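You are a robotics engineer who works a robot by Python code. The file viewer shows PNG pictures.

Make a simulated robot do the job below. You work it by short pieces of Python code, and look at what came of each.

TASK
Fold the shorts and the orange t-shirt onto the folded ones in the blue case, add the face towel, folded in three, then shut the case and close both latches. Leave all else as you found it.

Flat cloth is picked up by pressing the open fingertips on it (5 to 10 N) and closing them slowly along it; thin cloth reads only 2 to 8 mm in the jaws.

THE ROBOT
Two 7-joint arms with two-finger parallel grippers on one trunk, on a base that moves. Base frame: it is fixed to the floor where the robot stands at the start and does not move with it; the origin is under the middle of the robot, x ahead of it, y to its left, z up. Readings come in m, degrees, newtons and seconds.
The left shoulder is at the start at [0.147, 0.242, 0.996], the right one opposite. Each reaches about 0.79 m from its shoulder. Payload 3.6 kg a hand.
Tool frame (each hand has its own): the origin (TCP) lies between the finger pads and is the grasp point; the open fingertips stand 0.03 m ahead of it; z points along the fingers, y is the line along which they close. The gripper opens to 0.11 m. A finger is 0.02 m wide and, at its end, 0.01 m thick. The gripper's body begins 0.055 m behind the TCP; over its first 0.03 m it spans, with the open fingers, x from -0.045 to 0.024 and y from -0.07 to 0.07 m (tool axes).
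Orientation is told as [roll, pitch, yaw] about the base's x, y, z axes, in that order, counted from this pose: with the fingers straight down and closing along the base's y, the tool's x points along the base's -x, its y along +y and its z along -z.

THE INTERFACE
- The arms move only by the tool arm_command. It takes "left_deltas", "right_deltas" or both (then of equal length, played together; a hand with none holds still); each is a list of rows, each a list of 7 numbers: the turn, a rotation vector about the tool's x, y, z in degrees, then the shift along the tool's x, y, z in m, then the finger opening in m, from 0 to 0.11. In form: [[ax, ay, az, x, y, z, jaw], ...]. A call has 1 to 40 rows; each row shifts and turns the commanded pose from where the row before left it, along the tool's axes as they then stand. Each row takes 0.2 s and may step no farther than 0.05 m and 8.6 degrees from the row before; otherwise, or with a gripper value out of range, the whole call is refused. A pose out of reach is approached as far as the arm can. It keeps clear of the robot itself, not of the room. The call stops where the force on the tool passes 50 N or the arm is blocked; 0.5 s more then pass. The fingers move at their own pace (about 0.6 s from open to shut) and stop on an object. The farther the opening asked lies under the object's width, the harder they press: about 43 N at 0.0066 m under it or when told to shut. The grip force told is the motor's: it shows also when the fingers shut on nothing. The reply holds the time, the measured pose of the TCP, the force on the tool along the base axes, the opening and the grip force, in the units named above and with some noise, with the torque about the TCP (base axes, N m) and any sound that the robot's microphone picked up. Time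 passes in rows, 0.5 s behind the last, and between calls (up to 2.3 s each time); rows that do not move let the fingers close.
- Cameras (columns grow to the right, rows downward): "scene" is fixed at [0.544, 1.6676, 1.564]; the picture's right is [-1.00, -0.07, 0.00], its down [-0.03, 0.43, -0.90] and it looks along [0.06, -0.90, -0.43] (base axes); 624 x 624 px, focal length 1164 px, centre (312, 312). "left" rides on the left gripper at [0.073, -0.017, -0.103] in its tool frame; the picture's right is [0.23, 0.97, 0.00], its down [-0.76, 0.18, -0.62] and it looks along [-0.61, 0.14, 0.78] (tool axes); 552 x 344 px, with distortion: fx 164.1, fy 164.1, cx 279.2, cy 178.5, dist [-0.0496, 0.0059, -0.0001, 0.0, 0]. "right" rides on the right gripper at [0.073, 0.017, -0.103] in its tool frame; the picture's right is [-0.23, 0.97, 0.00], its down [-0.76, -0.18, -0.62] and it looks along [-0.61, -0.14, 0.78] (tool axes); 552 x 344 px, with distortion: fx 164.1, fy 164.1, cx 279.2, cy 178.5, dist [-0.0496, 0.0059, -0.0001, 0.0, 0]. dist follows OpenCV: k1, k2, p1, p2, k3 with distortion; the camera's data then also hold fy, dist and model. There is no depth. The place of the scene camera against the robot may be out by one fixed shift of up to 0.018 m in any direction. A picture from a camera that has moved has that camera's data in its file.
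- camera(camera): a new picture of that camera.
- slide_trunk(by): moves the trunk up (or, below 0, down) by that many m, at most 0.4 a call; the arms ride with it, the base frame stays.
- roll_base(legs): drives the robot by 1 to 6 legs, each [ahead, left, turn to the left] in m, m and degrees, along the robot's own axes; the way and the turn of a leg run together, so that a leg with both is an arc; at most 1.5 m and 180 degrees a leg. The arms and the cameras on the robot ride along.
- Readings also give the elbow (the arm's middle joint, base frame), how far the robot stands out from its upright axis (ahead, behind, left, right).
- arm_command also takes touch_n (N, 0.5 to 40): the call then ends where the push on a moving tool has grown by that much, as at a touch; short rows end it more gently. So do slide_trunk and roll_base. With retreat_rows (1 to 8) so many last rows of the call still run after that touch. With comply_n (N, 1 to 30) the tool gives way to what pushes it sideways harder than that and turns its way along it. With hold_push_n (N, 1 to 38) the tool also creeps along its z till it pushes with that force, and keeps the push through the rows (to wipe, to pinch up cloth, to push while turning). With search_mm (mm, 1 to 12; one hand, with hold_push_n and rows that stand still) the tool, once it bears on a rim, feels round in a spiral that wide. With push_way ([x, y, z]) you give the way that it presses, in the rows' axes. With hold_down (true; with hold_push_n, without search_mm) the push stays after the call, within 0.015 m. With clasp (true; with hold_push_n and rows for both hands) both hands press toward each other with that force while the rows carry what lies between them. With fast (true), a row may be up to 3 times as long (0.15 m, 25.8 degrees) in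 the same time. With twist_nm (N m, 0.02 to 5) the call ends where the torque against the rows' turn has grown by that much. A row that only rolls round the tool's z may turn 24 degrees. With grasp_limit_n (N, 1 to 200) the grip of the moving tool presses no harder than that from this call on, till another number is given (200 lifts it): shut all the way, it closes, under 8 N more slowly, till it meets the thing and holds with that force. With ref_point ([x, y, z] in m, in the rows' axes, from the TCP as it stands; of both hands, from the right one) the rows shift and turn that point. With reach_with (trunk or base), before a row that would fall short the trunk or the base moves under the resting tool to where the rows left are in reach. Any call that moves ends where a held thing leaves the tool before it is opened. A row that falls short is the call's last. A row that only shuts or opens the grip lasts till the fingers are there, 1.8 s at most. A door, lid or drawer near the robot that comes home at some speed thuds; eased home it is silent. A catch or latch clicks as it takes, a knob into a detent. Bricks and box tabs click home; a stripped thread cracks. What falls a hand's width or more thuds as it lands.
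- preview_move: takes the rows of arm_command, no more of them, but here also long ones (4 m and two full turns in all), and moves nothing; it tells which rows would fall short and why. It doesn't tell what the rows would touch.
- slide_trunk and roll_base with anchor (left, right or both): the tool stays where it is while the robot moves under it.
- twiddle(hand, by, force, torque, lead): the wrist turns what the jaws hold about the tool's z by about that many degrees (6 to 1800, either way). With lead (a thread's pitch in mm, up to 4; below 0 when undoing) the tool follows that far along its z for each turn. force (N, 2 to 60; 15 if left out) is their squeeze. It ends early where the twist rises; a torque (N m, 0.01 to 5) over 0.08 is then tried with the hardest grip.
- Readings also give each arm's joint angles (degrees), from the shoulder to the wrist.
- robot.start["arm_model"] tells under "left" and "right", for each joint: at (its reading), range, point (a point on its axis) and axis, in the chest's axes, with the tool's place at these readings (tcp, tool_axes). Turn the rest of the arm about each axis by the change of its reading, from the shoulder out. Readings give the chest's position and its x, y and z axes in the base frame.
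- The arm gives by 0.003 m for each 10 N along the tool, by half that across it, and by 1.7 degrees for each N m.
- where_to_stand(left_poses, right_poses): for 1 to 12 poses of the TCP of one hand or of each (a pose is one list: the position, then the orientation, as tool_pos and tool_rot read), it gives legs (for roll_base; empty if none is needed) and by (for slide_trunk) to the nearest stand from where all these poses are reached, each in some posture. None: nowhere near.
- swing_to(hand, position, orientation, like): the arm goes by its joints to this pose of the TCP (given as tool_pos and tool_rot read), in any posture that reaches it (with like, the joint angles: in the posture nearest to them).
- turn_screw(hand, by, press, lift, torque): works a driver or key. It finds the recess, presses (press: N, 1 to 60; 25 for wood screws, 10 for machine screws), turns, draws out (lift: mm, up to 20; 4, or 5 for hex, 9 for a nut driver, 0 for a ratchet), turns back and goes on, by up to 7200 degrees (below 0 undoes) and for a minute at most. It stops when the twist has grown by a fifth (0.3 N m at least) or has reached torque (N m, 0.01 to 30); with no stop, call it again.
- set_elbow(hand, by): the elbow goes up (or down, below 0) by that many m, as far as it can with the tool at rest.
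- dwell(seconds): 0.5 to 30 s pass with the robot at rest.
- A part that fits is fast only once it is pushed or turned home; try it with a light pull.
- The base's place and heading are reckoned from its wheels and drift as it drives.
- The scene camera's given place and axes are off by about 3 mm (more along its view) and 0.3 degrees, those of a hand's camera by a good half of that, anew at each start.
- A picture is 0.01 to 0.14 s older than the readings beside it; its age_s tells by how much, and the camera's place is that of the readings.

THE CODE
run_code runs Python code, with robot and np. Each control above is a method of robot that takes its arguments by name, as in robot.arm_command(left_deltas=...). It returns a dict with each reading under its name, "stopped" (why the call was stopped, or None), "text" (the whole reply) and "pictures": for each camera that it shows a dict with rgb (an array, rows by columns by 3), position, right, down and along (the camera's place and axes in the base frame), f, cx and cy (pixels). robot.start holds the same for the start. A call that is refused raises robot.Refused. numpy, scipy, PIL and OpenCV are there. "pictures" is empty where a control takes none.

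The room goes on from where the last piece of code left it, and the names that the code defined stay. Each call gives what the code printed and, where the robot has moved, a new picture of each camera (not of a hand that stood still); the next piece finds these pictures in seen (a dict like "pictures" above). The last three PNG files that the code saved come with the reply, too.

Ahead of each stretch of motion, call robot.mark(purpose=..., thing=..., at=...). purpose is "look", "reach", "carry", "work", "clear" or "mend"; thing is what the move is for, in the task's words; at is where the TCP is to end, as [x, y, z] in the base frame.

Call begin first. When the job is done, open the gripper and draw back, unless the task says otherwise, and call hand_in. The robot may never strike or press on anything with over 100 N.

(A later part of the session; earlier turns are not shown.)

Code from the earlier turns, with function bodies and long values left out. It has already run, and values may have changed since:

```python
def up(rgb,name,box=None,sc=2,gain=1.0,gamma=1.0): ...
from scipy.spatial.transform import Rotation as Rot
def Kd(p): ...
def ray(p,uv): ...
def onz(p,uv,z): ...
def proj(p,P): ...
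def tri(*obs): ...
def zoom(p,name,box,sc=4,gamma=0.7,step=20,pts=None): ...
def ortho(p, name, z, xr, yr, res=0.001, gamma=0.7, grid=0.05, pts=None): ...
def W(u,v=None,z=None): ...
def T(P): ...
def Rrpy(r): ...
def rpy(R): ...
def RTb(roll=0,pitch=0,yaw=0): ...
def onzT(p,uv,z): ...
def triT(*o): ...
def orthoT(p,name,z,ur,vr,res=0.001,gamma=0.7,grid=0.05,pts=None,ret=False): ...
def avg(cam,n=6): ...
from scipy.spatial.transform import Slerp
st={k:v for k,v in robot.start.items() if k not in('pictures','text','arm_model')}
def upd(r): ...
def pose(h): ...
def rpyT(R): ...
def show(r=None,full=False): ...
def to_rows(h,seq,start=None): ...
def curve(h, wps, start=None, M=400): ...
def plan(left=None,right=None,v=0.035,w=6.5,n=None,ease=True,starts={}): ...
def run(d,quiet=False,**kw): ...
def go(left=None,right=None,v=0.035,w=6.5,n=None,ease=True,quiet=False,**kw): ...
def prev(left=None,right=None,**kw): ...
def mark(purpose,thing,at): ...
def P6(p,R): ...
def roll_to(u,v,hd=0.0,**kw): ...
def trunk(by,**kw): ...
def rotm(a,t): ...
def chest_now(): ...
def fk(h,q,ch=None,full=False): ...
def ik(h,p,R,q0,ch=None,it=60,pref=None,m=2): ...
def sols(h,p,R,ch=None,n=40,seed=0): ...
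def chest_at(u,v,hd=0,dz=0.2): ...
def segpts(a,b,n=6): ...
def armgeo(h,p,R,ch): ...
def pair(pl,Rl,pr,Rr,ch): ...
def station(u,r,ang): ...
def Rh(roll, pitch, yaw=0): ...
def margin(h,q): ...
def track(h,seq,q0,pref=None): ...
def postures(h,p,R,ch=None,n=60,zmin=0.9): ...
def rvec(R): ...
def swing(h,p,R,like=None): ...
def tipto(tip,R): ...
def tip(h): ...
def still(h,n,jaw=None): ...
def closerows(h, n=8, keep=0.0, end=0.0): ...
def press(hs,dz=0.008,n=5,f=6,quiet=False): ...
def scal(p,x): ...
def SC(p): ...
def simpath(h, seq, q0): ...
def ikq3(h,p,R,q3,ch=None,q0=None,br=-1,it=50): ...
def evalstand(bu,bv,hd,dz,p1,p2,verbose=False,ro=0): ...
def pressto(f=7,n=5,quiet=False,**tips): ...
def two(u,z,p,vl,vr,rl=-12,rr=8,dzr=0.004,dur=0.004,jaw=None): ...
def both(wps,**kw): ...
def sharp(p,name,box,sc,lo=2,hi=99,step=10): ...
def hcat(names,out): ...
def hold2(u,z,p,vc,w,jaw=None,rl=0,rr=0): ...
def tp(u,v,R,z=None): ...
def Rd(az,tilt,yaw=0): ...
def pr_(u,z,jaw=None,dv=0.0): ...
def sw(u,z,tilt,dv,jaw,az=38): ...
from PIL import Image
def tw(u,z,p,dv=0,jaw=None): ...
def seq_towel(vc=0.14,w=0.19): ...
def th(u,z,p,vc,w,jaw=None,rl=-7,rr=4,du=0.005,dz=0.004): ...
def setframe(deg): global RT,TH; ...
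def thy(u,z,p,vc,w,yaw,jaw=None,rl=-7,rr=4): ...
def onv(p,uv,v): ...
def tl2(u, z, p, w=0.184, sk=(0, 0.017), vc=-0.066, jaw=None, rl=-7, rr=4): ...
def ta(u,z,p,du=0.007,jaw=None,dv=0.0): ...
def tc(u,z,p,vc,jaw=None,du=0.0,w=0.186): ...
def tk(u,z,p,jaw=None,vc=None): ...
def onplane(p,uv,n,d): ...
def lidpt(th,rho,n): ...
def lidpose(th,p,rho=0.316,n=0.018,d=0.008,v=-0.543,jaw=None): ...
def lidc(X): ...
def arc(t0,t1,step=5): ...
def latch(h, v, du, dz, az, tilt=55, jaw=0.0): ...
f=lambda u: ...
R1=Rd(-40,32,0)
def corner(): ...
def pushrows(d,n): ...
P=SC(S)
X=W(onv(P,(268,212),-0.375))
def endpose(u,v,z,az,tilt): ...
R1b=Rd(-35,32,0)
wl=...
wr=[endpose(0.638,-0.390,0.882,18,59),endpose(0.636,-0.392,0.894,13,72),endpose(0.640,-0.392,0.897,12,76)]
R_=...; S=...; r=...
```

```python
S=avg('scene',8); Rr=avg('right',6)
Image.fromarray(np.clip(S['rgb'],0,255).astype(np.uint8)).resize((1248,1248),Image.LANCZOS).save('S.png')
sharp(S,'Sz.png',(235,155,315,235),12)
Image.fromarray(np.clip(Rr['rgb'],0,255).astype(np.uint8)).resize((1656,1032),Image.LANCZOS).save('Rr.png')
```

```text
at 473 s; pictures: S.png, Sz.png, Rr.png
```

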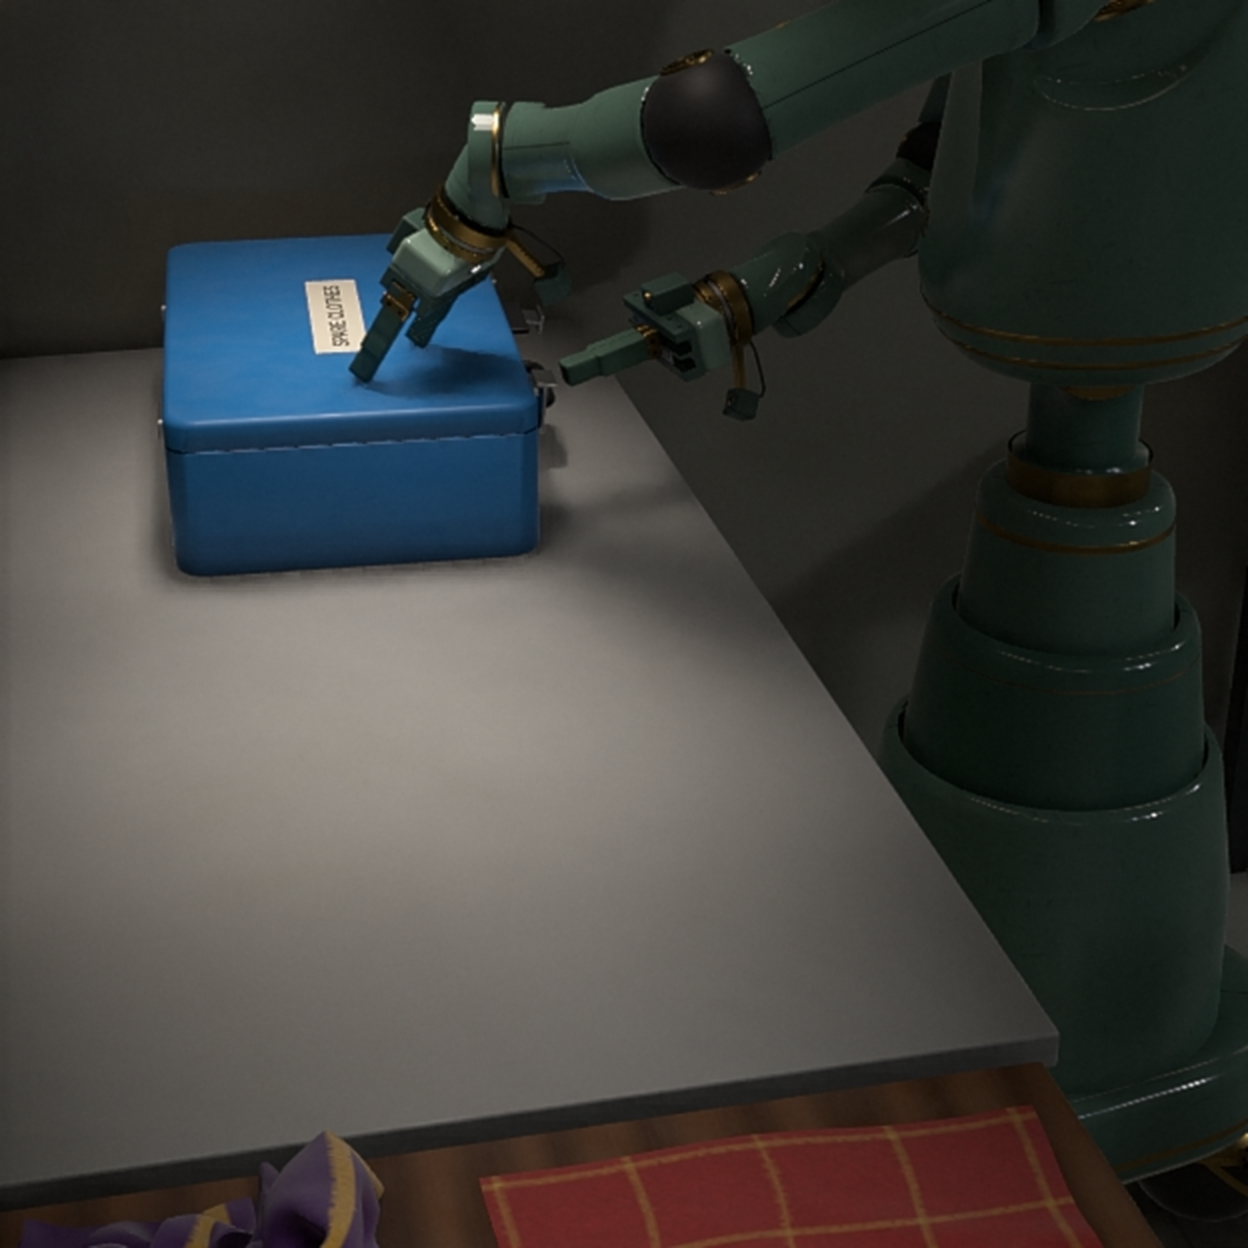

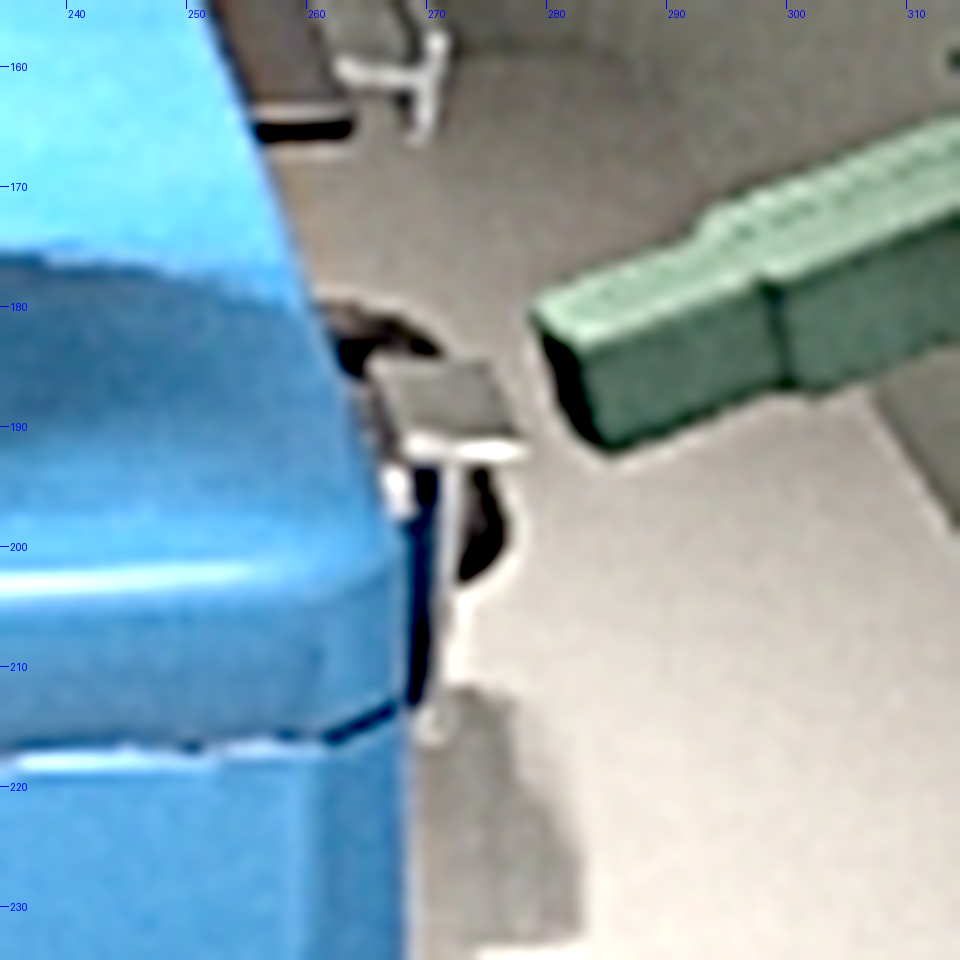

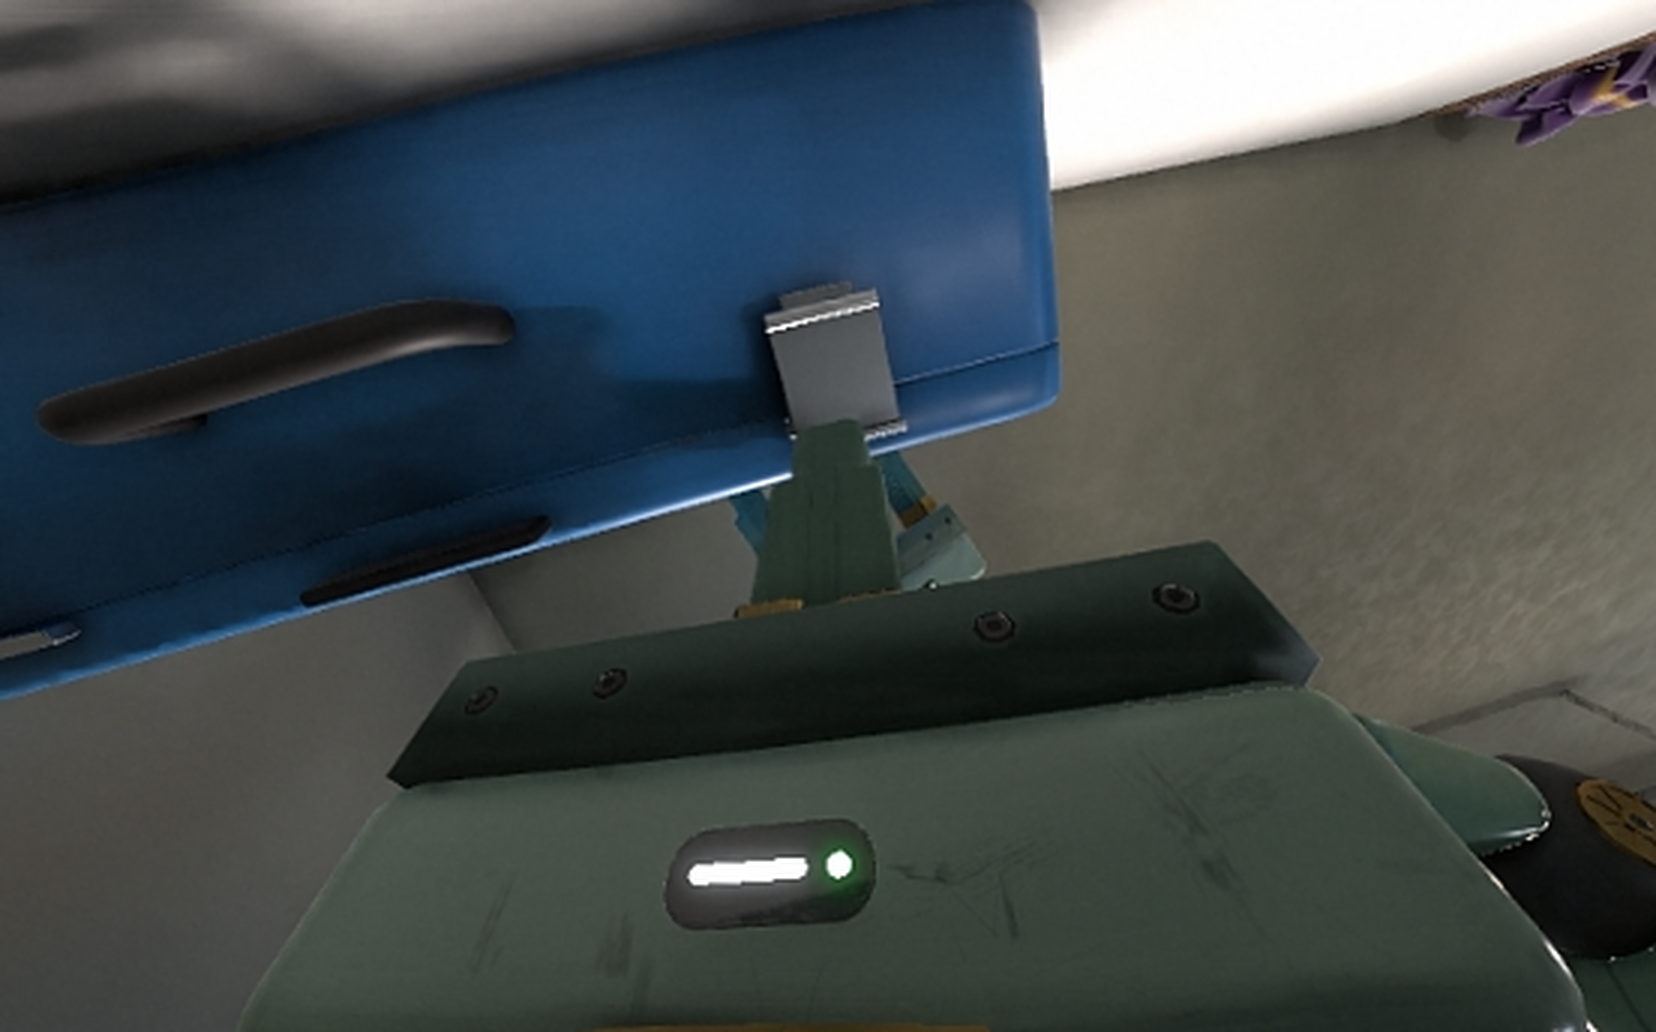

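```python
p,R=pose('right')
mark('work','left latch of the blue case',p+[0.027,0.002,-0.002])
r=run(pushrows([0.027,0.002,-0.002],14),touch_n=28)
print(r['text'])
S2=avg('scene',8)
sharp(S2,'Sz.png',(235,155,315,235),12)
```

```text
STOPPED: stopped in row 14 (right hand): the force on the tool changed by as much as was asked; the commanded pose now lies on the row's line, as far along as the tool got
  | right joints allow a turn about the tool's z of: [70.0, -340.0]
  | heard: click
  | stopped in row 14 (right hand): the force on the tool changed by as much as was asked; the commanded pose now lies on the row's line, as far along as the tool got
L [ 0.7762 -0.3869  0.9391] [ -0.7 -32.3 -34.8] F [ 7.7  0.6 37.7] gap 0.0844 gf 0.0 elb [ 0.6  -0.07  1.18] q [70, 30, -92, 84, 62, -60, 67]
R [ 0.627  -0.3946  0.906 ] [ -0.2 -76.2  12. ] F [-7.1 -0.8  5.2] gap 0.0 gf 33.2 elb [ 0.24 -0.63  1.  ] q [18, 9, -64, 88, -44, -39, 86]
base [ 0.197 -0.334] -18.0 chest [ 0.212 -0.339  1.299] out [0.61, 0.3, 0.44, 0.33] t 477.0
clock: 477.0
left_tool_pos: [0.8539, -0.152, 0.9391]
left_tool_rot: [-0.7, -32.3, -18.4]
left_ft_force: [7.2, 2.7, 37.7]
left_still pressing with: 36
left_moment: [-0.88, -0.33, 0.16]
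left_finger_gap: 0.0844
left_finger_force: 0.0
left_joint angles: [70.3, 30.2, -91.8, 83.9, 61.8, -59.8, 67.3]
left_elbow: [0.5919, 0.1011, 1.184]
right_tool_pos: [0.7129, -0.2015, 0.906]
right_tool_rot: [-0.2, -76.2, 28.4]
right_ft_force: [-6.6, -2.8, 5.2]
right_moment: [-0.09, 0.12, -0.05]
right_finger_gap: 0.0
right_finger_force: 33.2
right_joint angles: [17.7, 9.1, -63.7, 87.8, -43.9, -38.7, 85.5]
right_elbow: [0.4041, -0.533, 0.998]
right joints allow a turn about the tool's z of: [70.0, -340.0]
trunk travel left (down, up): [-0.413, 0.35]
robot x, y, heading: [0.2829, -0.2645, -1.6]
stands out: [0.61, 0.3, 0.44, 0.33]
chest position: [0.2996, -0.2656, 1.2994]
chest axes: [[0.9977, -0.0235, -0.0631], [0.0236, 0.9997, 0.0004], [0.0631, -0.0019, 0.998]]
heard: click
stopped in row 14 (right hand): the force on the tool changed by as much as was asked; the commanded pose now lies on the row's line, as far along as the tool got
at 477 s; pictures: scene, right, left, Sz.png
```

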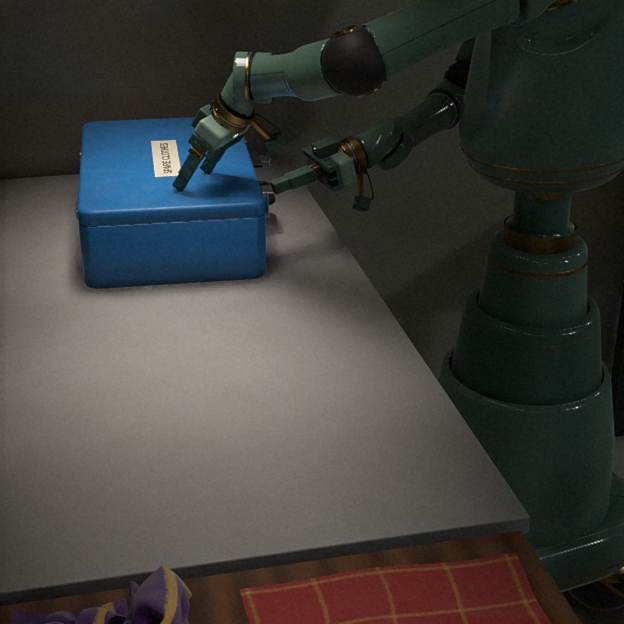

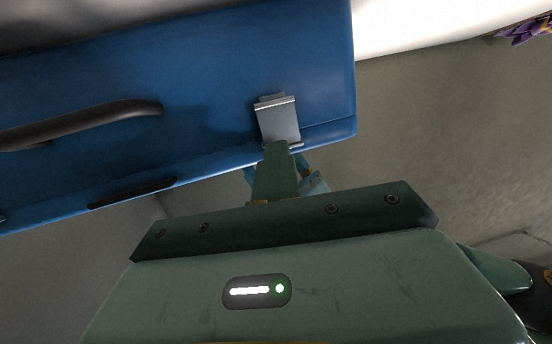

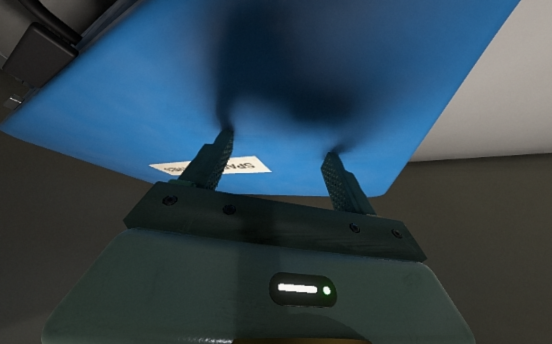

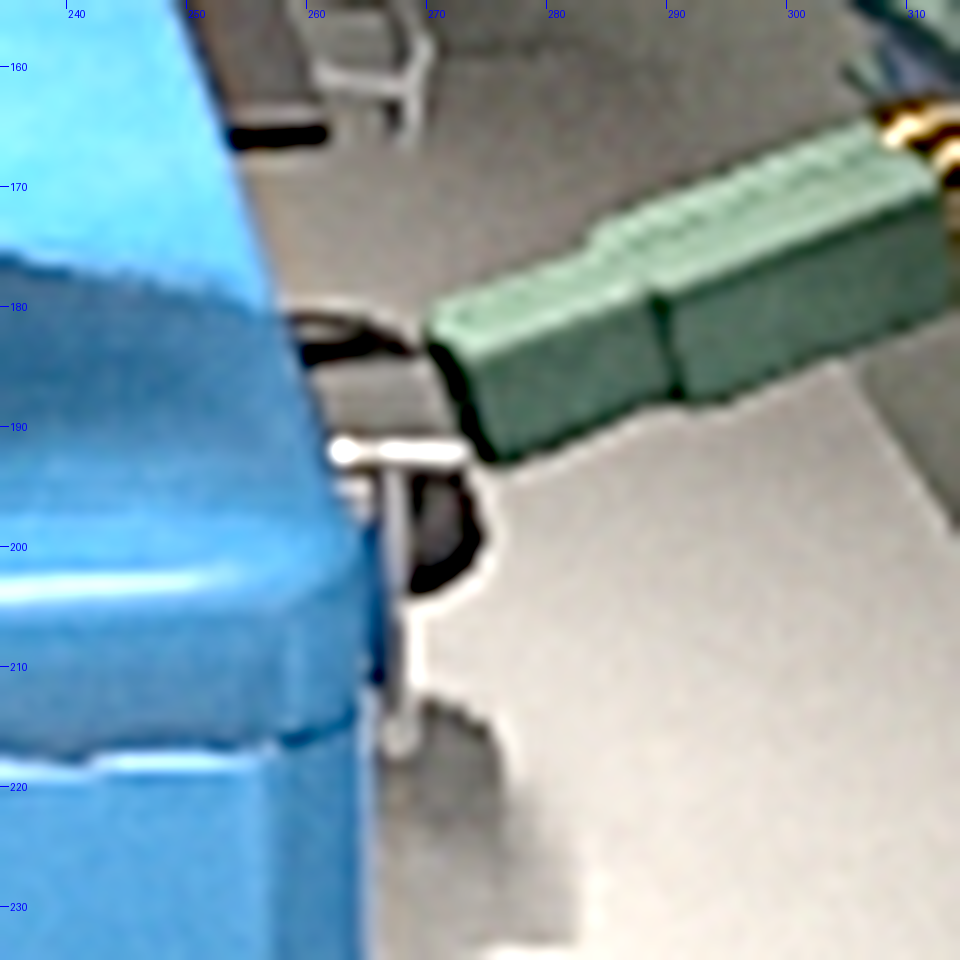

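```python
Rr=avg('right',6); Ll=avg('left',6)
sharp(Rr,'Rr.png',(0,0,400,260),4,step=20)
sharp(Ll,'Ll.png',(0,0,552,260),3,step=20)
sharp(S2,'Sz.png',(225,120,295,190),14)
```

```text
at 477 s; pictures: Rr.png, Ll.png, Sz.png
```

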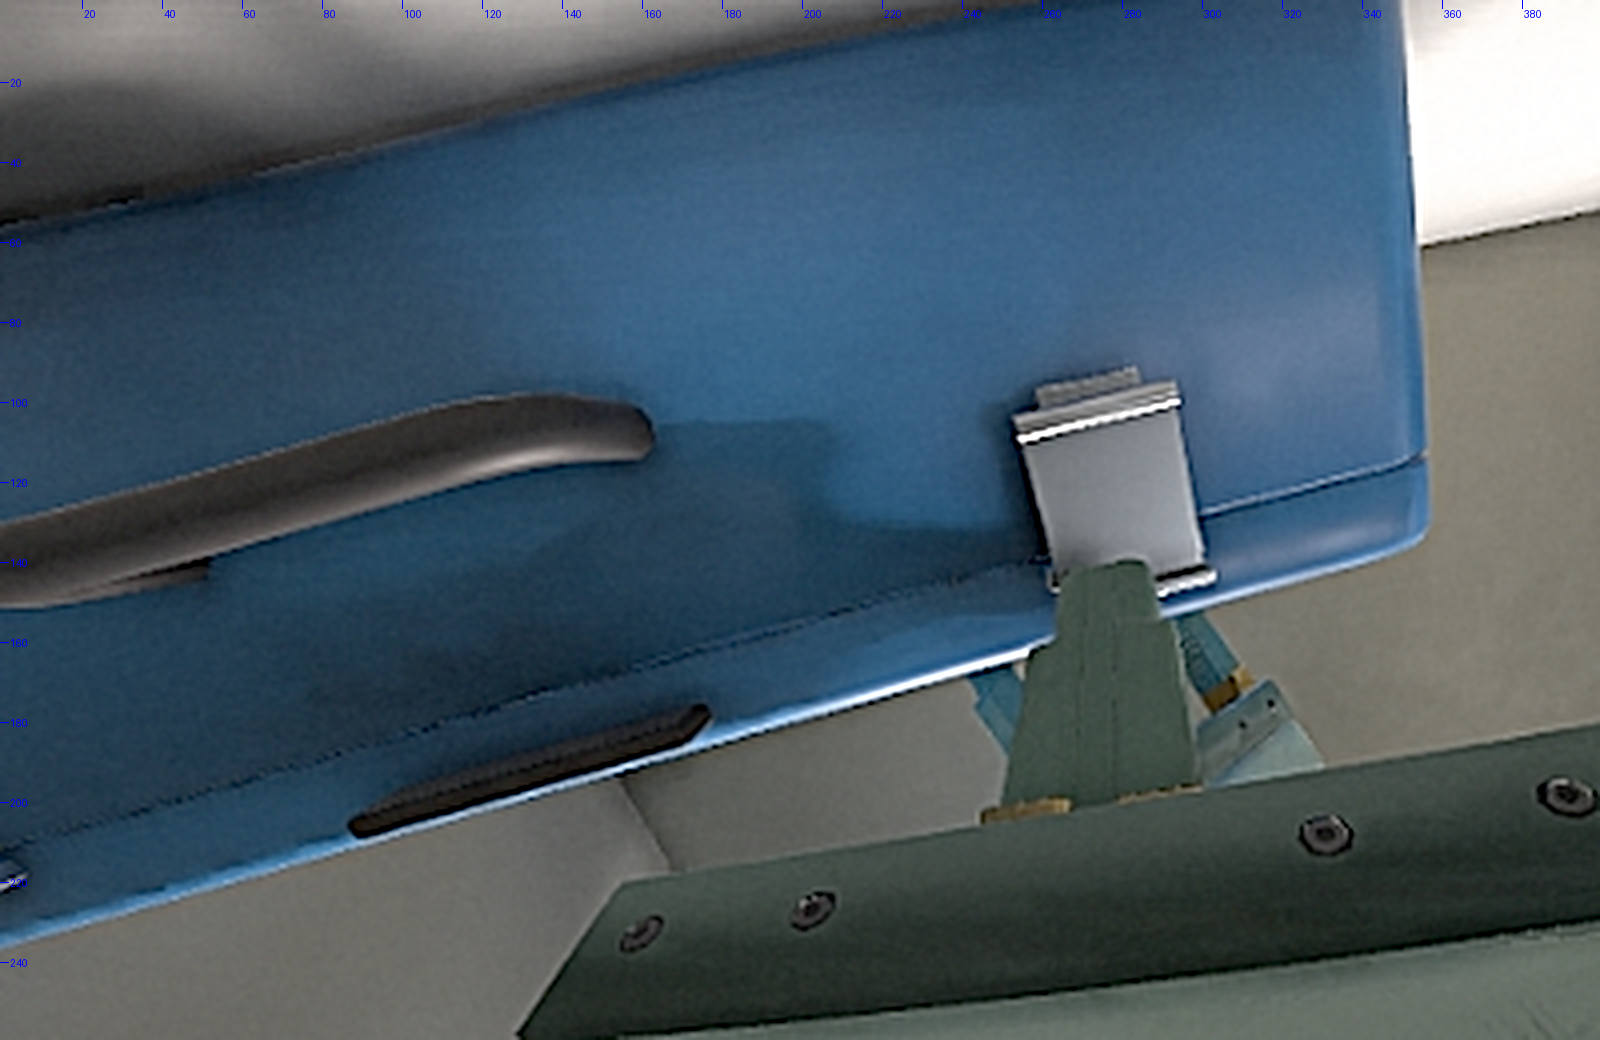

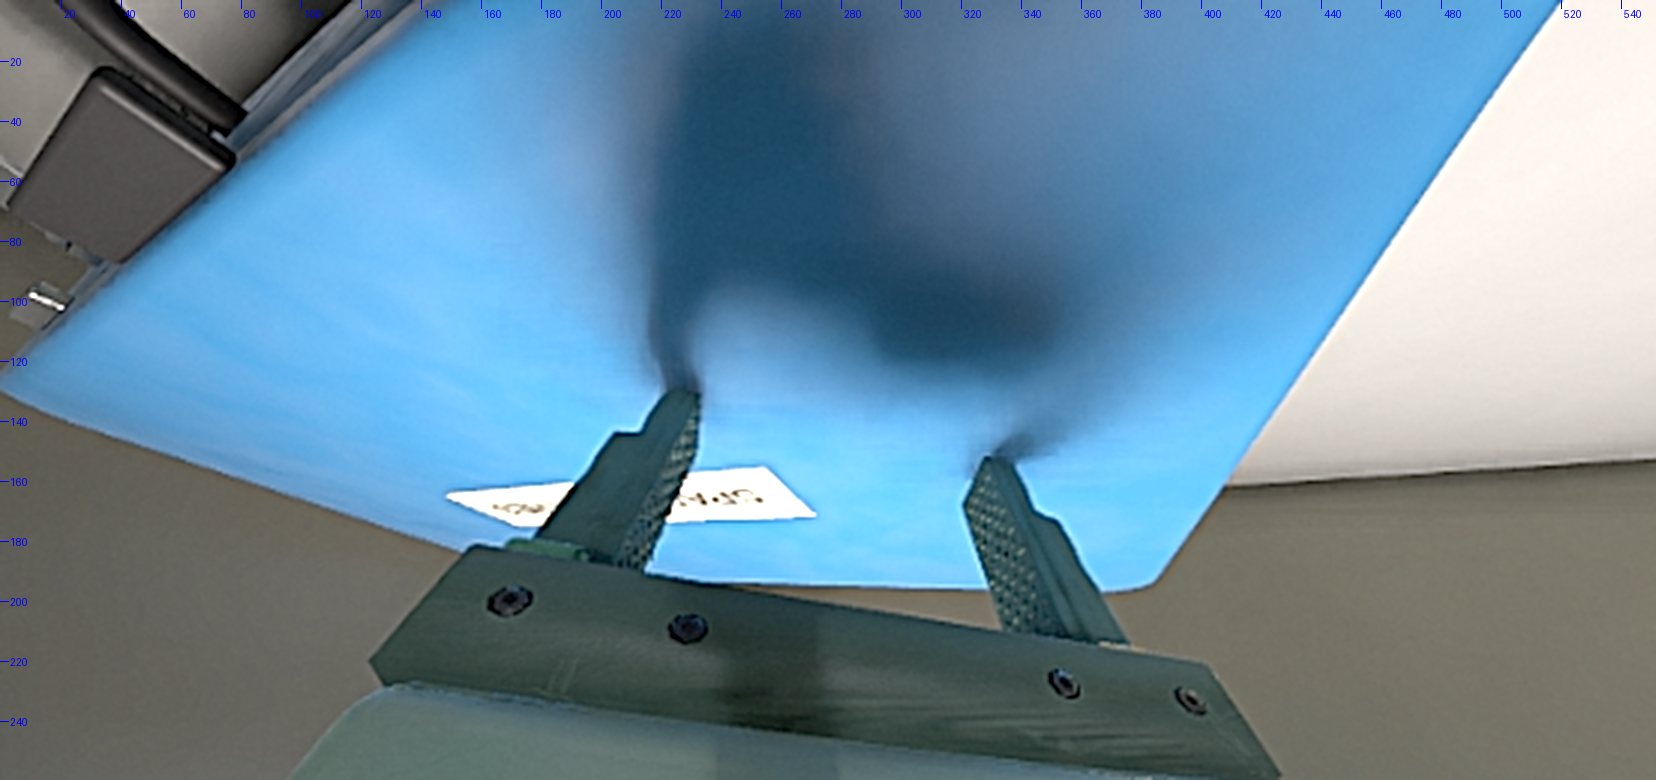

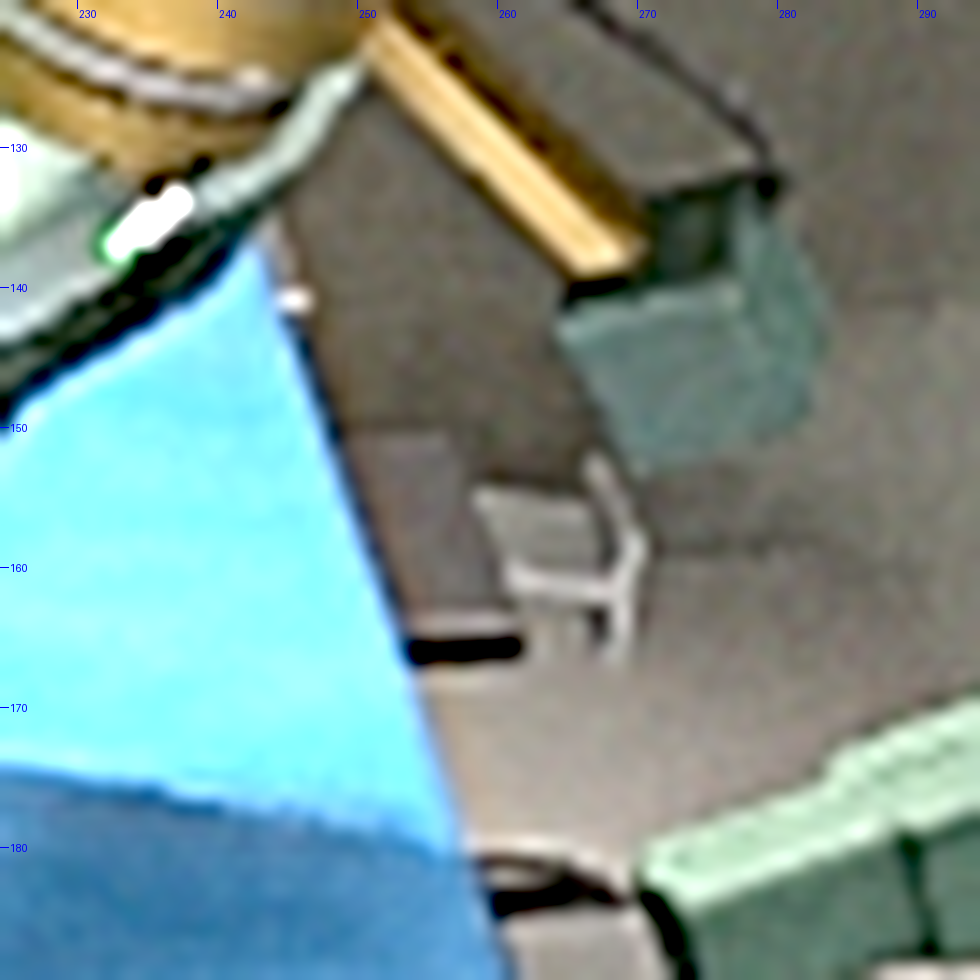

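```python
print('cam',T(Rr['position']))
for uv in [(355,113.5),(300,128),(255,140),(160,166.5),(100,183),(2,211)]: print('seam',onzT(Rr,uv,0.8875))
for uv in [(0,55),(100,33),(240,4)]: print('bot',onzT(Rr,uv,0.779))
for uv in [(261.5,146),(303,143.5)]: print('tab',onzT(Rr,uv,0.8985))
for uv in [(177,178),(87,206)]: print('lifttab',onzT(Rr,uv,0.904))
print('keeper R',onzT(Rr,(6,218),0.893))
print('scene left pin',onv(S2,(267.6,215.6),-0.370),'T',onv(S2,(267.2,192),-0.370), 'tab end',onv(S2,(273.4,192),-0.370))
print('scene tip', onv(S2,(275.9,193.3),-0.3785), onv(S2,(273.7,184),-0.3785))
for v in(-0.67,-0.68): print('scene right T',onv(S2,(268.9,162),v),onv(S2,(268.4,166.5),v),'keeper',onv(S2,(245.5,141),v))
print('left keeper',onv(S2,(264,195.3),-0.375))
for uv in [(130,0),(78,52),(0,124)]: print('L lid edge',onzT(Ll,uv,0.903))
for uv in [(32,22),(0,68),(78,52),(40,87)]: print('L tab',onzT(Ll,uv,0.903))
```

```text
cam [ 0.50806289 -0.40273281  0.8597    ]
seam [ 0.6928 -0.2909  0.8875]
seam [ 0.6858 -0.359   0.8875]
seam [ 0.6822 -0.4088  0.8875]
seam [ 0.6751 -0.5068  0.8875]
seam [ 0.6761 -0.5718  0.8875]
seam [ 0.6709 -0.6722  0.8875]
bot [ 0.6691 -0.57    0.779 ]
bot [ 0.6722 -0.499   0.779 ]
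bot [ 0.6793 -0.3911  0.779 ]
tab [ 0.6981 -0.404   0.8985]
tab [ 0.661  -0.3647  0.8985]
lifttab [ 0.6777 -0.498   0.904 ]
lifttab [ 0.6653 -0.5876  0.904 ]
keeper R [ 0.6602 -0.6576  0.893 ]
scene left pin [ 0.663 -0.37   0.856] T [ 0.663 -0.37   0.898] tab end [ 0.653 -0.37   0.898]
scene tip [ 0.647 -0.378  0.892] [ 0.65  -0.378  0.909]
scene right T [ 0.604 -0.67   0.849] [ 0.606 -0.67   0.84 ] keeper [ 0.649 -0.67   0.894]
scene right T [ 0.603 -0.68   0.846] [ 0.604 -0.68   0.837] keeper [ 0.647 -0.68   0.891]
left keeper [ 0.668 -0.375  0.891]
L lid edge [ 0.6722 -0.4167  0.903 ]
L lid edge [ 0.6709 -0.4782  0.903 ]
L lid edge [ 0.6601 -0.7504  0.903 ]
L tab [ 0.6545 -0.4802  0.903 ]
L tab [ 0.6503 -0.5619  0.903 ]
L tab [ 0.6709 -0.4782  0.903 ]
L tab [ 0.6676 -0.5595  0.903 ]
at 477 s; pictures: none, as the robot has not moved
```

```python
PU=0.649; VR=-0.689
qL=np.array(st['left_joint angles']); qR=np.array(st['right_joint angles'])
def lin(h,a,b,cha,chb,n=10):
    sl=Slerp([0,1],Rot.from_matrix([a[1],b[1]])); out=[]
    for t in np.linspace(0,1,n+1)[1:]:
        c=[x+(y-x)*t for x,y in zip(cha,chb)]
        out.append((a[0]+(b[0]-a[0])*t,sl(t).as_matrix(),chest_at(*c)))
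    return out
c0=(0.196,-0.334,-18,0.295)
pL=pose('left'); pR=pose('right')
for c1 in [c0,(0.196,-0.334,-18,0.2),(0.196,-0.334,-18,0.14),(0.196,-0.334,-30,0.295),(0.196,-0.334,-30,0.22),(0.196,-0.42,-18,0.295),(0.196,-0.40,-25,0.295)]:
    print('stand',c1)
    for az,tilt in[(-40,32),(-50,35),(-55,42)]:
        R=Rd(az,tilt); tg=(tipto([0.76,-0.672,0.914],R),R)
        o=simpath('left',lin('left',pL,tg,c0,c1,14),qL); q,e,el=o[-1]
        print('  L',az,tilt,'e',np.round(e,4),'q',q.round(0),'m',round(margin('left',q)),'el',np.round(el,2))
    for az in(-10,0):
        a=latch('right',VR,-0.058,-0.037,az); b=latch('right',VR,-0.016,0.026,az); c=endpose(PU-0.004,VR,0.898,az,76)
        seq=lin('right',pR,a,c0,c1,12)+lin('right',a,b,c1,c1,5)+lin('right',b,c,c1,c1,5)
        o=simpath('right',seq,qR)
        for i in(11,16,21):
            q,e,el=o[i]; print('  R',az,i,'e',np.round(e,4),'q',q.round(0),'m',round(margin('right',q)),'el',np.round(el,2))
```

```text
stand (0.196, -0.334, -18, 0.295)
  L -40 32 e 0.0366 q [ 70. -21. -94.  22.  72. -46.  46.] m 2 el [ 0.5  -0.33  1.19]
  L -50 35 e 0.0278 q [ 69. -21. -90.  19.  75. -41.  27.] m 2 el [ 0.5  -0.33  1.19]
  L -55 42 e 0.0157 q [ 67. -21. -90.  16.  78. -31.  15.] m 2 el [ 0.5  -0.32  1.18]
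  R -10 11 e 0.0 q [ 14.  39. -54.  95.  -9. -43.  83.] m 49 el [ 0.16 -0.76  1.05]
  R -10 16 e 0.0 q [ 23.  40. -55. 100.   7. -52.  77.] m 44 el [ 0.2  -0.78  1.07]
  R -10 21 e 0.0001 q [ 12.  32. -43.  93. -41. -34.  96.] m 51 el [ 0.17 -0.73  1.03]
  R 0 11 e 0.0 q [ 20.  45. -62.  93. -10. -31.  81.] m 51 el [ 0.17 -0.79  1.08]
  R 0 16 e 0.0 q [ 32.  47. -67.  99.   8. -39.  75.] m 45 el [ 0.21 -0.81  1.1 ]
  R 0 21 e 0.0002 q [ 11.  35. -40.  91. -45. -18.  91.] m 53 el [ 0.16 -0.75  1.04]
stand (0.196, -0.334, -18, 0.2)
  L -40 32 e 0.0001 q [ 84. -18. -86.  37.  74. -69.  59.] m 5 el [ 0.56 -0.33  1.13]
  L -50 35 e 0.0 q [ 83. -12. -86.  45.  74. -63.  50.] m 11 el [ 0.58 -0.3   1.13]
  L -55 42 e 0.0 q [ 81.  -6. -88.  55.  66. -55.  49.] m 17 el [ 0.6  -0.28  1.11]
  R -10 11 e 0.0 q [ 14.  47. -45. 120.   6. -61.  78.] m 24 el [ 0.16 -0.8   0.98]
  R -10 16 e 0.0 q [ 24.  45. -44. 123.  22. -72.  74.] m 21 el [ 0.2  -0.81  0.98]
  R -10 21 e 0.0 q [ 15.  41. -41. 118. -17. -51.  83.] m 26 el [ 0.18 -0.78  0.96]
  R 0 11 e 0.0 q [ 21.  56. -54. 119.   7. -47.  75.] m 25 el [ 0.17 -0.84  1.02]
  R 0 16 e 0.0 q [ 33.  55. -55. 122.  24. -56.  70.] m 22 el [ 0.21 -0.85  1.03]
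  R 0 21 e 0.0 q [ 18.  49. -43. 117. -17. -37.  82.] m 27 el [ 0.17 -0.81  0.99]
stand (0.196, -0.334, -18, 0.14)
  L -40 32 e 0.0 q [ 93. -12. -83.  54.  79. -82.  71.] m 11 el [ 0.61 -0.31  1.1 ]
  L -50 35 e 0.0 q [ 92.  -7. -84.  60.  78. -75.  60.] m 16 el [ 0.62 -0.29  1.09]
  L -55 42 e 0.0 q [ 90.  -2. -84.  68.  69. -67.  58.] m 21 el [ 0.64 -0.26  1.08]
  R -10 11 e 0.0 q [ 14.  50. -38. 134.  16. -72.  77.] m 10 el [ 0.17 -0.82  0.93]
  R -10 16 e 0.0 q [ 27.  45. -36. 135.  33. -86.  74.] m 9 el [ 0.22 -0.82  0.92]
  R -10 21 e 0.0 q [ 18.  44. -37. 132.  -4. -62.  78.] m 12 el [ 0.19 -0.8   0.91]
  R 0 11 e 0.0 q [ 22.  61. -47. 132.  16. -57.  74.] m 12 el [ 0.17 -0.86  0.98]
  R 0 16 e 0.0 q [ 35.  59. -46. 133.  35. -68.  70.] m 11 el [ 0.22 -0.86  0.98]
  R 0 21 e 0.0 q [ 21.  55. -39. 130.  -3. -46.  77.] m 14 el [ 0.18 -0.84  0.95]
stand (0.196, -0.334, -30, 0.295)
  L -40 32 e 0.0 q [ 70. -10. -88.  26.  70. -54.  53.] m 13 el [ 0.54 -0.35  1.19]
  L -50 35 e 0.0001 q [ 70.  -3. -90.  37.  70. -49.  45.] m 20 el [ 0.57 -0.32  1.18]
  L -55 42 e 0.0 q [ 68.   3. -92.  46.  60. -40.  48.] m 26 el [ 0.58 -0.29  1.17]
  R -10 11 e 0.0 q [ 27.  29. -65.  85.  -4. -38.  74.] m 52 el [ 0.15 -0.74  1.05]
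  R -10 16 e 0.0 q [ 36.  29. -67.  89.  11. -47.  70.] m 52 el [ 0.18 -0.75  1.07]
  R -10 21 e 0.0001 q [ 21.  21. -50.  82. -40. -26.  87.] m 44 el [ 0.16 -0.7   1.02]
  R 0 11 e 0.0 q [ 35.  34. -76.  83.  -2. -26.  72.] m 57 el [ 0.16 -0.77  1.07]
  R 0 16 e 0.0 q [ 47.  34. -81.  87.  13. -34.  69.] m 57 el [ 0.2  -0.79  1.11]
  R 0 21 e 0.0002 q [ 23.  24. -49.  80. -36. -10.  76.] m 47 el [ 0.15 -0.71  1.03]
stand (0.196, -0.334, -30, 0.22)
  L -40 32 e 0.0 q [ 81.   4. -87.  60.  71. -74.  75.] m 27 el [ 0.63 -0.31  1.14]
  L -50 35 e 0.0 q [ 80.   8. -88.  65.  69. -66.  64.] m 31 el [ 0.64 -0.29  1.14]
  L -55 42 e 0.0002 q [ 78.  13. -88.  71.  60. -58.  63.] m 36 el [ 0.64 -0.27  1.12]
  R -10 11 e 0.0 q [ 28.  36. -59. 106.   9. -54.  69.] m 38 el [ 0.14 -0.77  0.98]
  R -10 16 e 0.0 q [ 37.  32. -58. 108.  22. -65.  66.] m 36 el [ 0.19 -0.78  0.99]
  R -10 21 e 0.0 q [ 27.  29. -52. 104. -17. -42.  75.] m 40 el [ 0.16 -0.75  0.96]
  R 0 11 e 0.0 q [ 37.  42. -69. 105.  13. -42.  65.] m 39 el [ 0.15 -0.81  1.01]
  R 0 16 e 0.0 q [ 48.  40. -70. 107.  27. -50.  63.] m 37 el [ 0.19 -0.82  1.04]
  R 0 21 e 0.0 q [ 31.  35. -56. 102. -12. -28.  70.] m 42 el [ 0.16 -0.78  0.98]
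stand (0.196, -0.42, -18, 0.295)
  L -40 32 e 0.0 q [ 69.  -6. -91.  43.  68. -57.  55.] m 17 el [ 0.55 -0.35  1.18]
  L -50 35 e 0.0 q [ 69.  -2. -92.  47.  70. -49.  42.] m 21 el [ 0.56 -0.33  1.18]
  L -55 42 e 0.0 q [ 68.   3. -93.  54.  62. -39.  41.] m 26 el [ 0.57 -0.3   1.17]
  R -10 11 e 0.0 q [ 10.  28. -53.  97. -13. -53.  81.] m 47 el [ 0.17 -0.8   1.02]
  R -10 16 e 0.0 q [ 17.  27. -51. 102.   2. -63.  75.] m 42 el [ 0.2  -0.8   1.02]
  R -10 21 e 0.0 q [ 11.  23. -49.  95. -41. -45.  94.] m 46 el [ 0.18 -0.78  1.01]
  R 0 11 e 0.0 q [ 16.  35. -60.  97. -10. -43.  79.] m 47 el [ 0.18 -0.83  1.04]
  R 0 16 e 0.0 q [ 25.  36. -61. 103.   6. -53.  73.] m 41 el [ 0.21 -0.85  1.06]
  R 0 21 e 0.0001 q [ 12.  29. -49.  95. -42. -31.  90.] m 49 el [ 0.18 -0.81  1.02]
stand (0.196, -0.4, -25, 0.295)
  L -40 32 e 0.0 q [ 70.   1. -91.  50.  66. -60.  63.] m 24 el [ 0.58 -0.34  1.18]
  L -50 35 e 0.0 q [ 69.   6. -92.  55.  66. -52.  52.] m 29 el [ 0.59 -0.31  1.18]
  L -55 42 e 0.0003 q [ 68.  10. -93.  60.  57. -42.  51.] m 33 el [ 0.59 -0.29  1.17]
  R -10 11 e 0.0 q [ 17.  26. -59.  92.  -9. -48.  77.] m 49 el [ 0.16 -0.77  1.02]
  R -10 16 e 0.0 q [ 24.  25. -58.  96.   5. -58.  71.] m 48 el [ 0.19 -0.78  1.03]
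  R -10 21 e 0.0001 q [ 16.  20. -52.  89. -40. -38.  90.] m 43 el [ 0.17 -0.75  1.01]
  R 0 11 e 0.0 q [ 24.  32. -67.  91.  -6. -38.  74.] m 53 el [ 0.17 -0.81  1.05]
  R 0 16 e 0.0 q [ 34.  32. -69.  96.  10. -47.  70.] m 48 el [ 0.2  -0.83  1.07]
  R 0 21 e 0.0001 q [ 18.  25. -52.  89. -39. -24.  84.] m 48 el [ 0.16 -0.77  1.02]
at 477 s; pictures: none, as the robot has not moved
```

```python
print(robot.start['text'][:1500] if 'text' in robot.start else robot.start.keys())
sharp(S2,'Sb.png',(400,380,624,624),5,hi=99.5,step=20)
for uv in[(541,553),(560,590),(590,585),(623,545),(623,520)]:
    print(uv,[onzT(S2,uv,z)[:2].round(3).tolist() for z in(0.05,0.15,0.25)])
```

```text
clock: 0.0
left_tool_pos: [0.3648, 0.4328, 0.9611]
left_tool_rot: [0.0, 0.3, -0.1]
left_ft_force: [0.0, 0.0, 0.0]
left_moment: [0.0, 0.0, 0.0]
left_finger_gap: 0.1099
left_finger_force: 0.0
left_joint angles: [117.0, -16.4, 62.2, 125.2, 11.5, 141.8, 10.1]
left_elbow: [0.4501, 0.1789, 1.0431]
right_tool_pos: [0.3486, 0.0059, 1.0254]
right_tool_rot: [-0.3, 0.3, -0.3]
right_ft_force: [0.0, 0.0, 0.0]
right_moment: [0.0, 0.0, 0.0]
right_finger_gap: 0.1099
right_finger_force: 0.2
right_joint angles: [140.6, 10.2, -72.8, 111.0, -96.0, 121.9, -113.6]
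right_elbow: [0.4141, -0.2693, 1.1582]
trunk travel left (down, up): [-0.117, 0.647]
robot x, y, heading: [0.0008, 0.0019, -0.2]
stands out: [0.52, 0.3, 0.5, 0.33]
chest position: [0.1289, 0.0003, 1.003]
chest axes: [[0.9342, 0.0, -0.3569], [0.0, 1.0, -0.0001], [0.3569, 0.0001, 0.9342]]
(541, 553) [[0.092, -0.38], [0.152, -0.26], [0.211, -0.139]]
(560, 590) [[0.102, -0.26], [0.161, -0.147], [0.22, -0.034]]
(590, 585) [[0.037, -0.261], [0.1, -0.148], [0.163, -0.036]]
(623, 545) [[-0.088, -0.368], [-0.016, -0.248], [0.055, -0.128]]
(623, 520) [[-0.128, -0.45], [-0.054, -0.325], [0.02, -0.2]]
at 477 s; pictures: Sb.png
```

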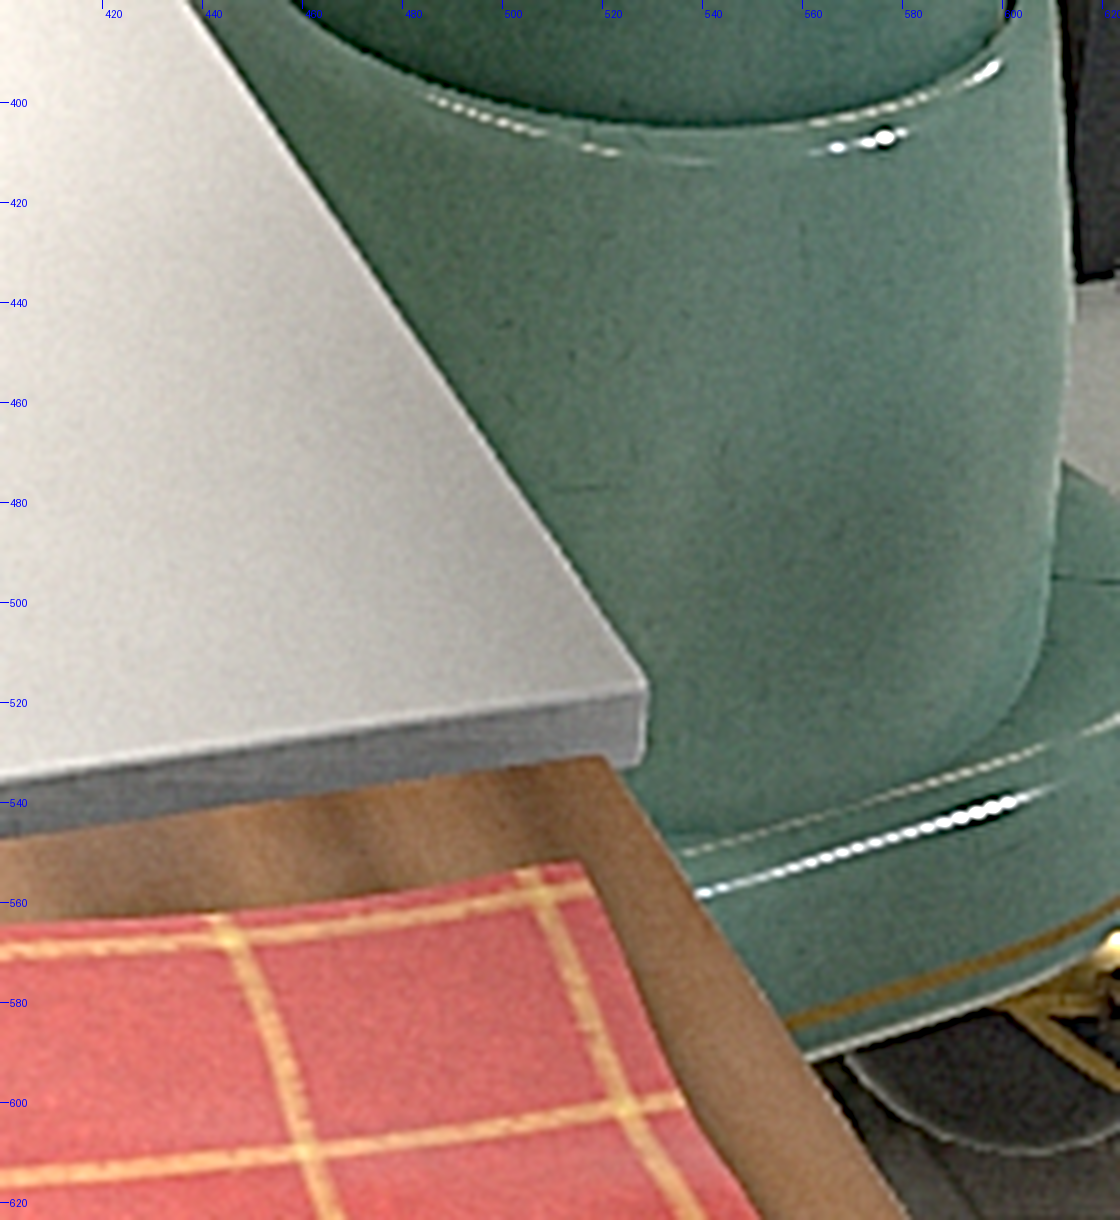

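```python
c1=(0.182,-0.36,-30,0.295)
for az,tilt in[(-45,33),(-50,35)]:
    R=Rd(az,tilt); tg=(tipto([0.76,-0.675,0.905],R),R)
    q,e,el=simpath('left',lin('left',pL,tg,c0,c1,14),qL)[-1]
    print('L',az,tilt,round(e,4),q.round(0),round(margin('left',q)))
pl,Rl=pose('left'); pr,Rr_=pose('right')
mark('clear','left latch of the blue case',pr+[-0.03,-0.003,0])
r=go(left=[(pl+[0,0,0.045],Rl,0.085)],right=[(pr+[-0.03,-0.003,0],Rr_,0.0)],v=0.018)
print('left tips',tip('left'),'right tips',tip('right'))
```

```text
L -45 33 0.0001 [ 69.  -2. -90.  37.  69. -52.  50.] 21
L -50 35 0.0 [ 69.   1. -90.  41.  69. -48.  45.] 24
  | left joints allow a turn about the tool's z of: [260.0, -110.0]
  | right joints allow a turn about the tool's z of: [80.0, -340.0]
L [ 0.7737 -0.3871  0.9636] [  0.9 -30.  -36.1] F [-0.5  0.6 -0.1] gap 0.0851 gf 0.1 elb [ 0.6  -0.07  1.2 ] q [73, 31, -91, 87, 67, -66, 68]
R [ 0.6005 -0.3994  0.9042] [ -0.1 -75.9  11.9] F [-1.  -0.2  2. ] gap 0.0 gf 32.7 elb [ 0.21 -0.63  0.99] q [14, 12, -64, 93, -45, -40, 85]
base [ 0.196 -0.334] -18.0 chest [ 0.216 -0.34   1.299] out [0.61, 0.3, 0.44, 0.34] t 478.4
left tips [ 0.78608183 -0.39554897  0.93762244] right tips [ 0.62894894 -0.39343775  0.89689156]
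at 478 s; pictures: scene, right, left
```

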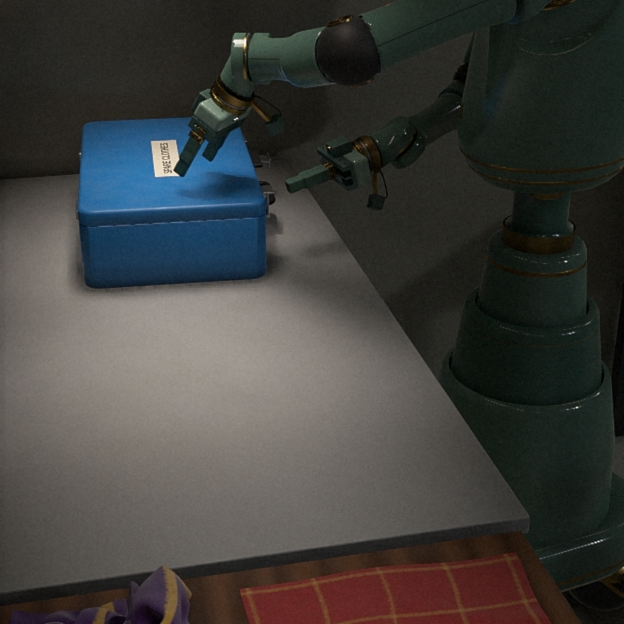

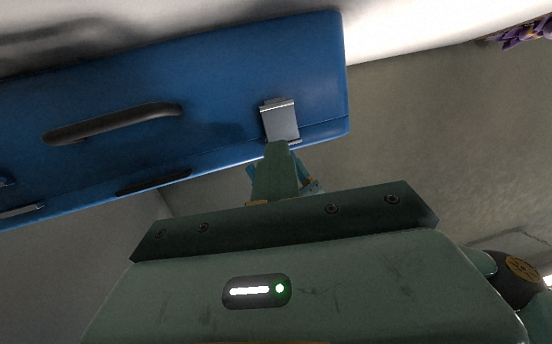

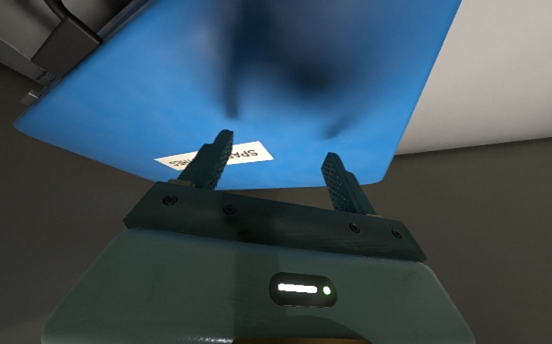

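```python
Sa=avg('scene',8)
mark('reach','right latch of the blue case',[0.56,-0.51,0.904])
r=roll_to(0.182,-0.36,-30)
print('left tips',tip('left'),'right tips',tip('right'))
Rr=avg('right',6); S=avg('scene',8)
sharp(Rr,'Rr.png',(0,0,460,260),4,step=20)
sharp(S,'Sz.png',(225,120,325,230),10)
```

```text
L [ 0.737  -0.5282  0.9635] [  0.9 -29.9 -47.6] F [-0.1  0.4  0. ] gap 0.0851 gf 0.0 elb [ 0.63 -0.18  1.2 ] q [73, 31, -91, 87, 67, -66, 68]
R [ 0.565  -0.506   0.9039] [ -0.2 -76.    0.6] F [-0.9 -0.   2.1] gap 0.0 gf 33.4 elb [ 0.14 -0.66  0.99] q [14, 12, -64, 93, -45, -40, 85]
base [ 0.176 -0.36 ] -29.1 chest [ 0.199 -0.371  1.299] out [0.61, 0.31, 0.44, 0.34] t 479.7
left tips [ 0.74739221 -0.5388879   0.93749631] right tips [ 0.59412726 -0.50581598  0.89664239]
at 480 s; pictures: scene, right, left, Rr.png, Sz.png
```

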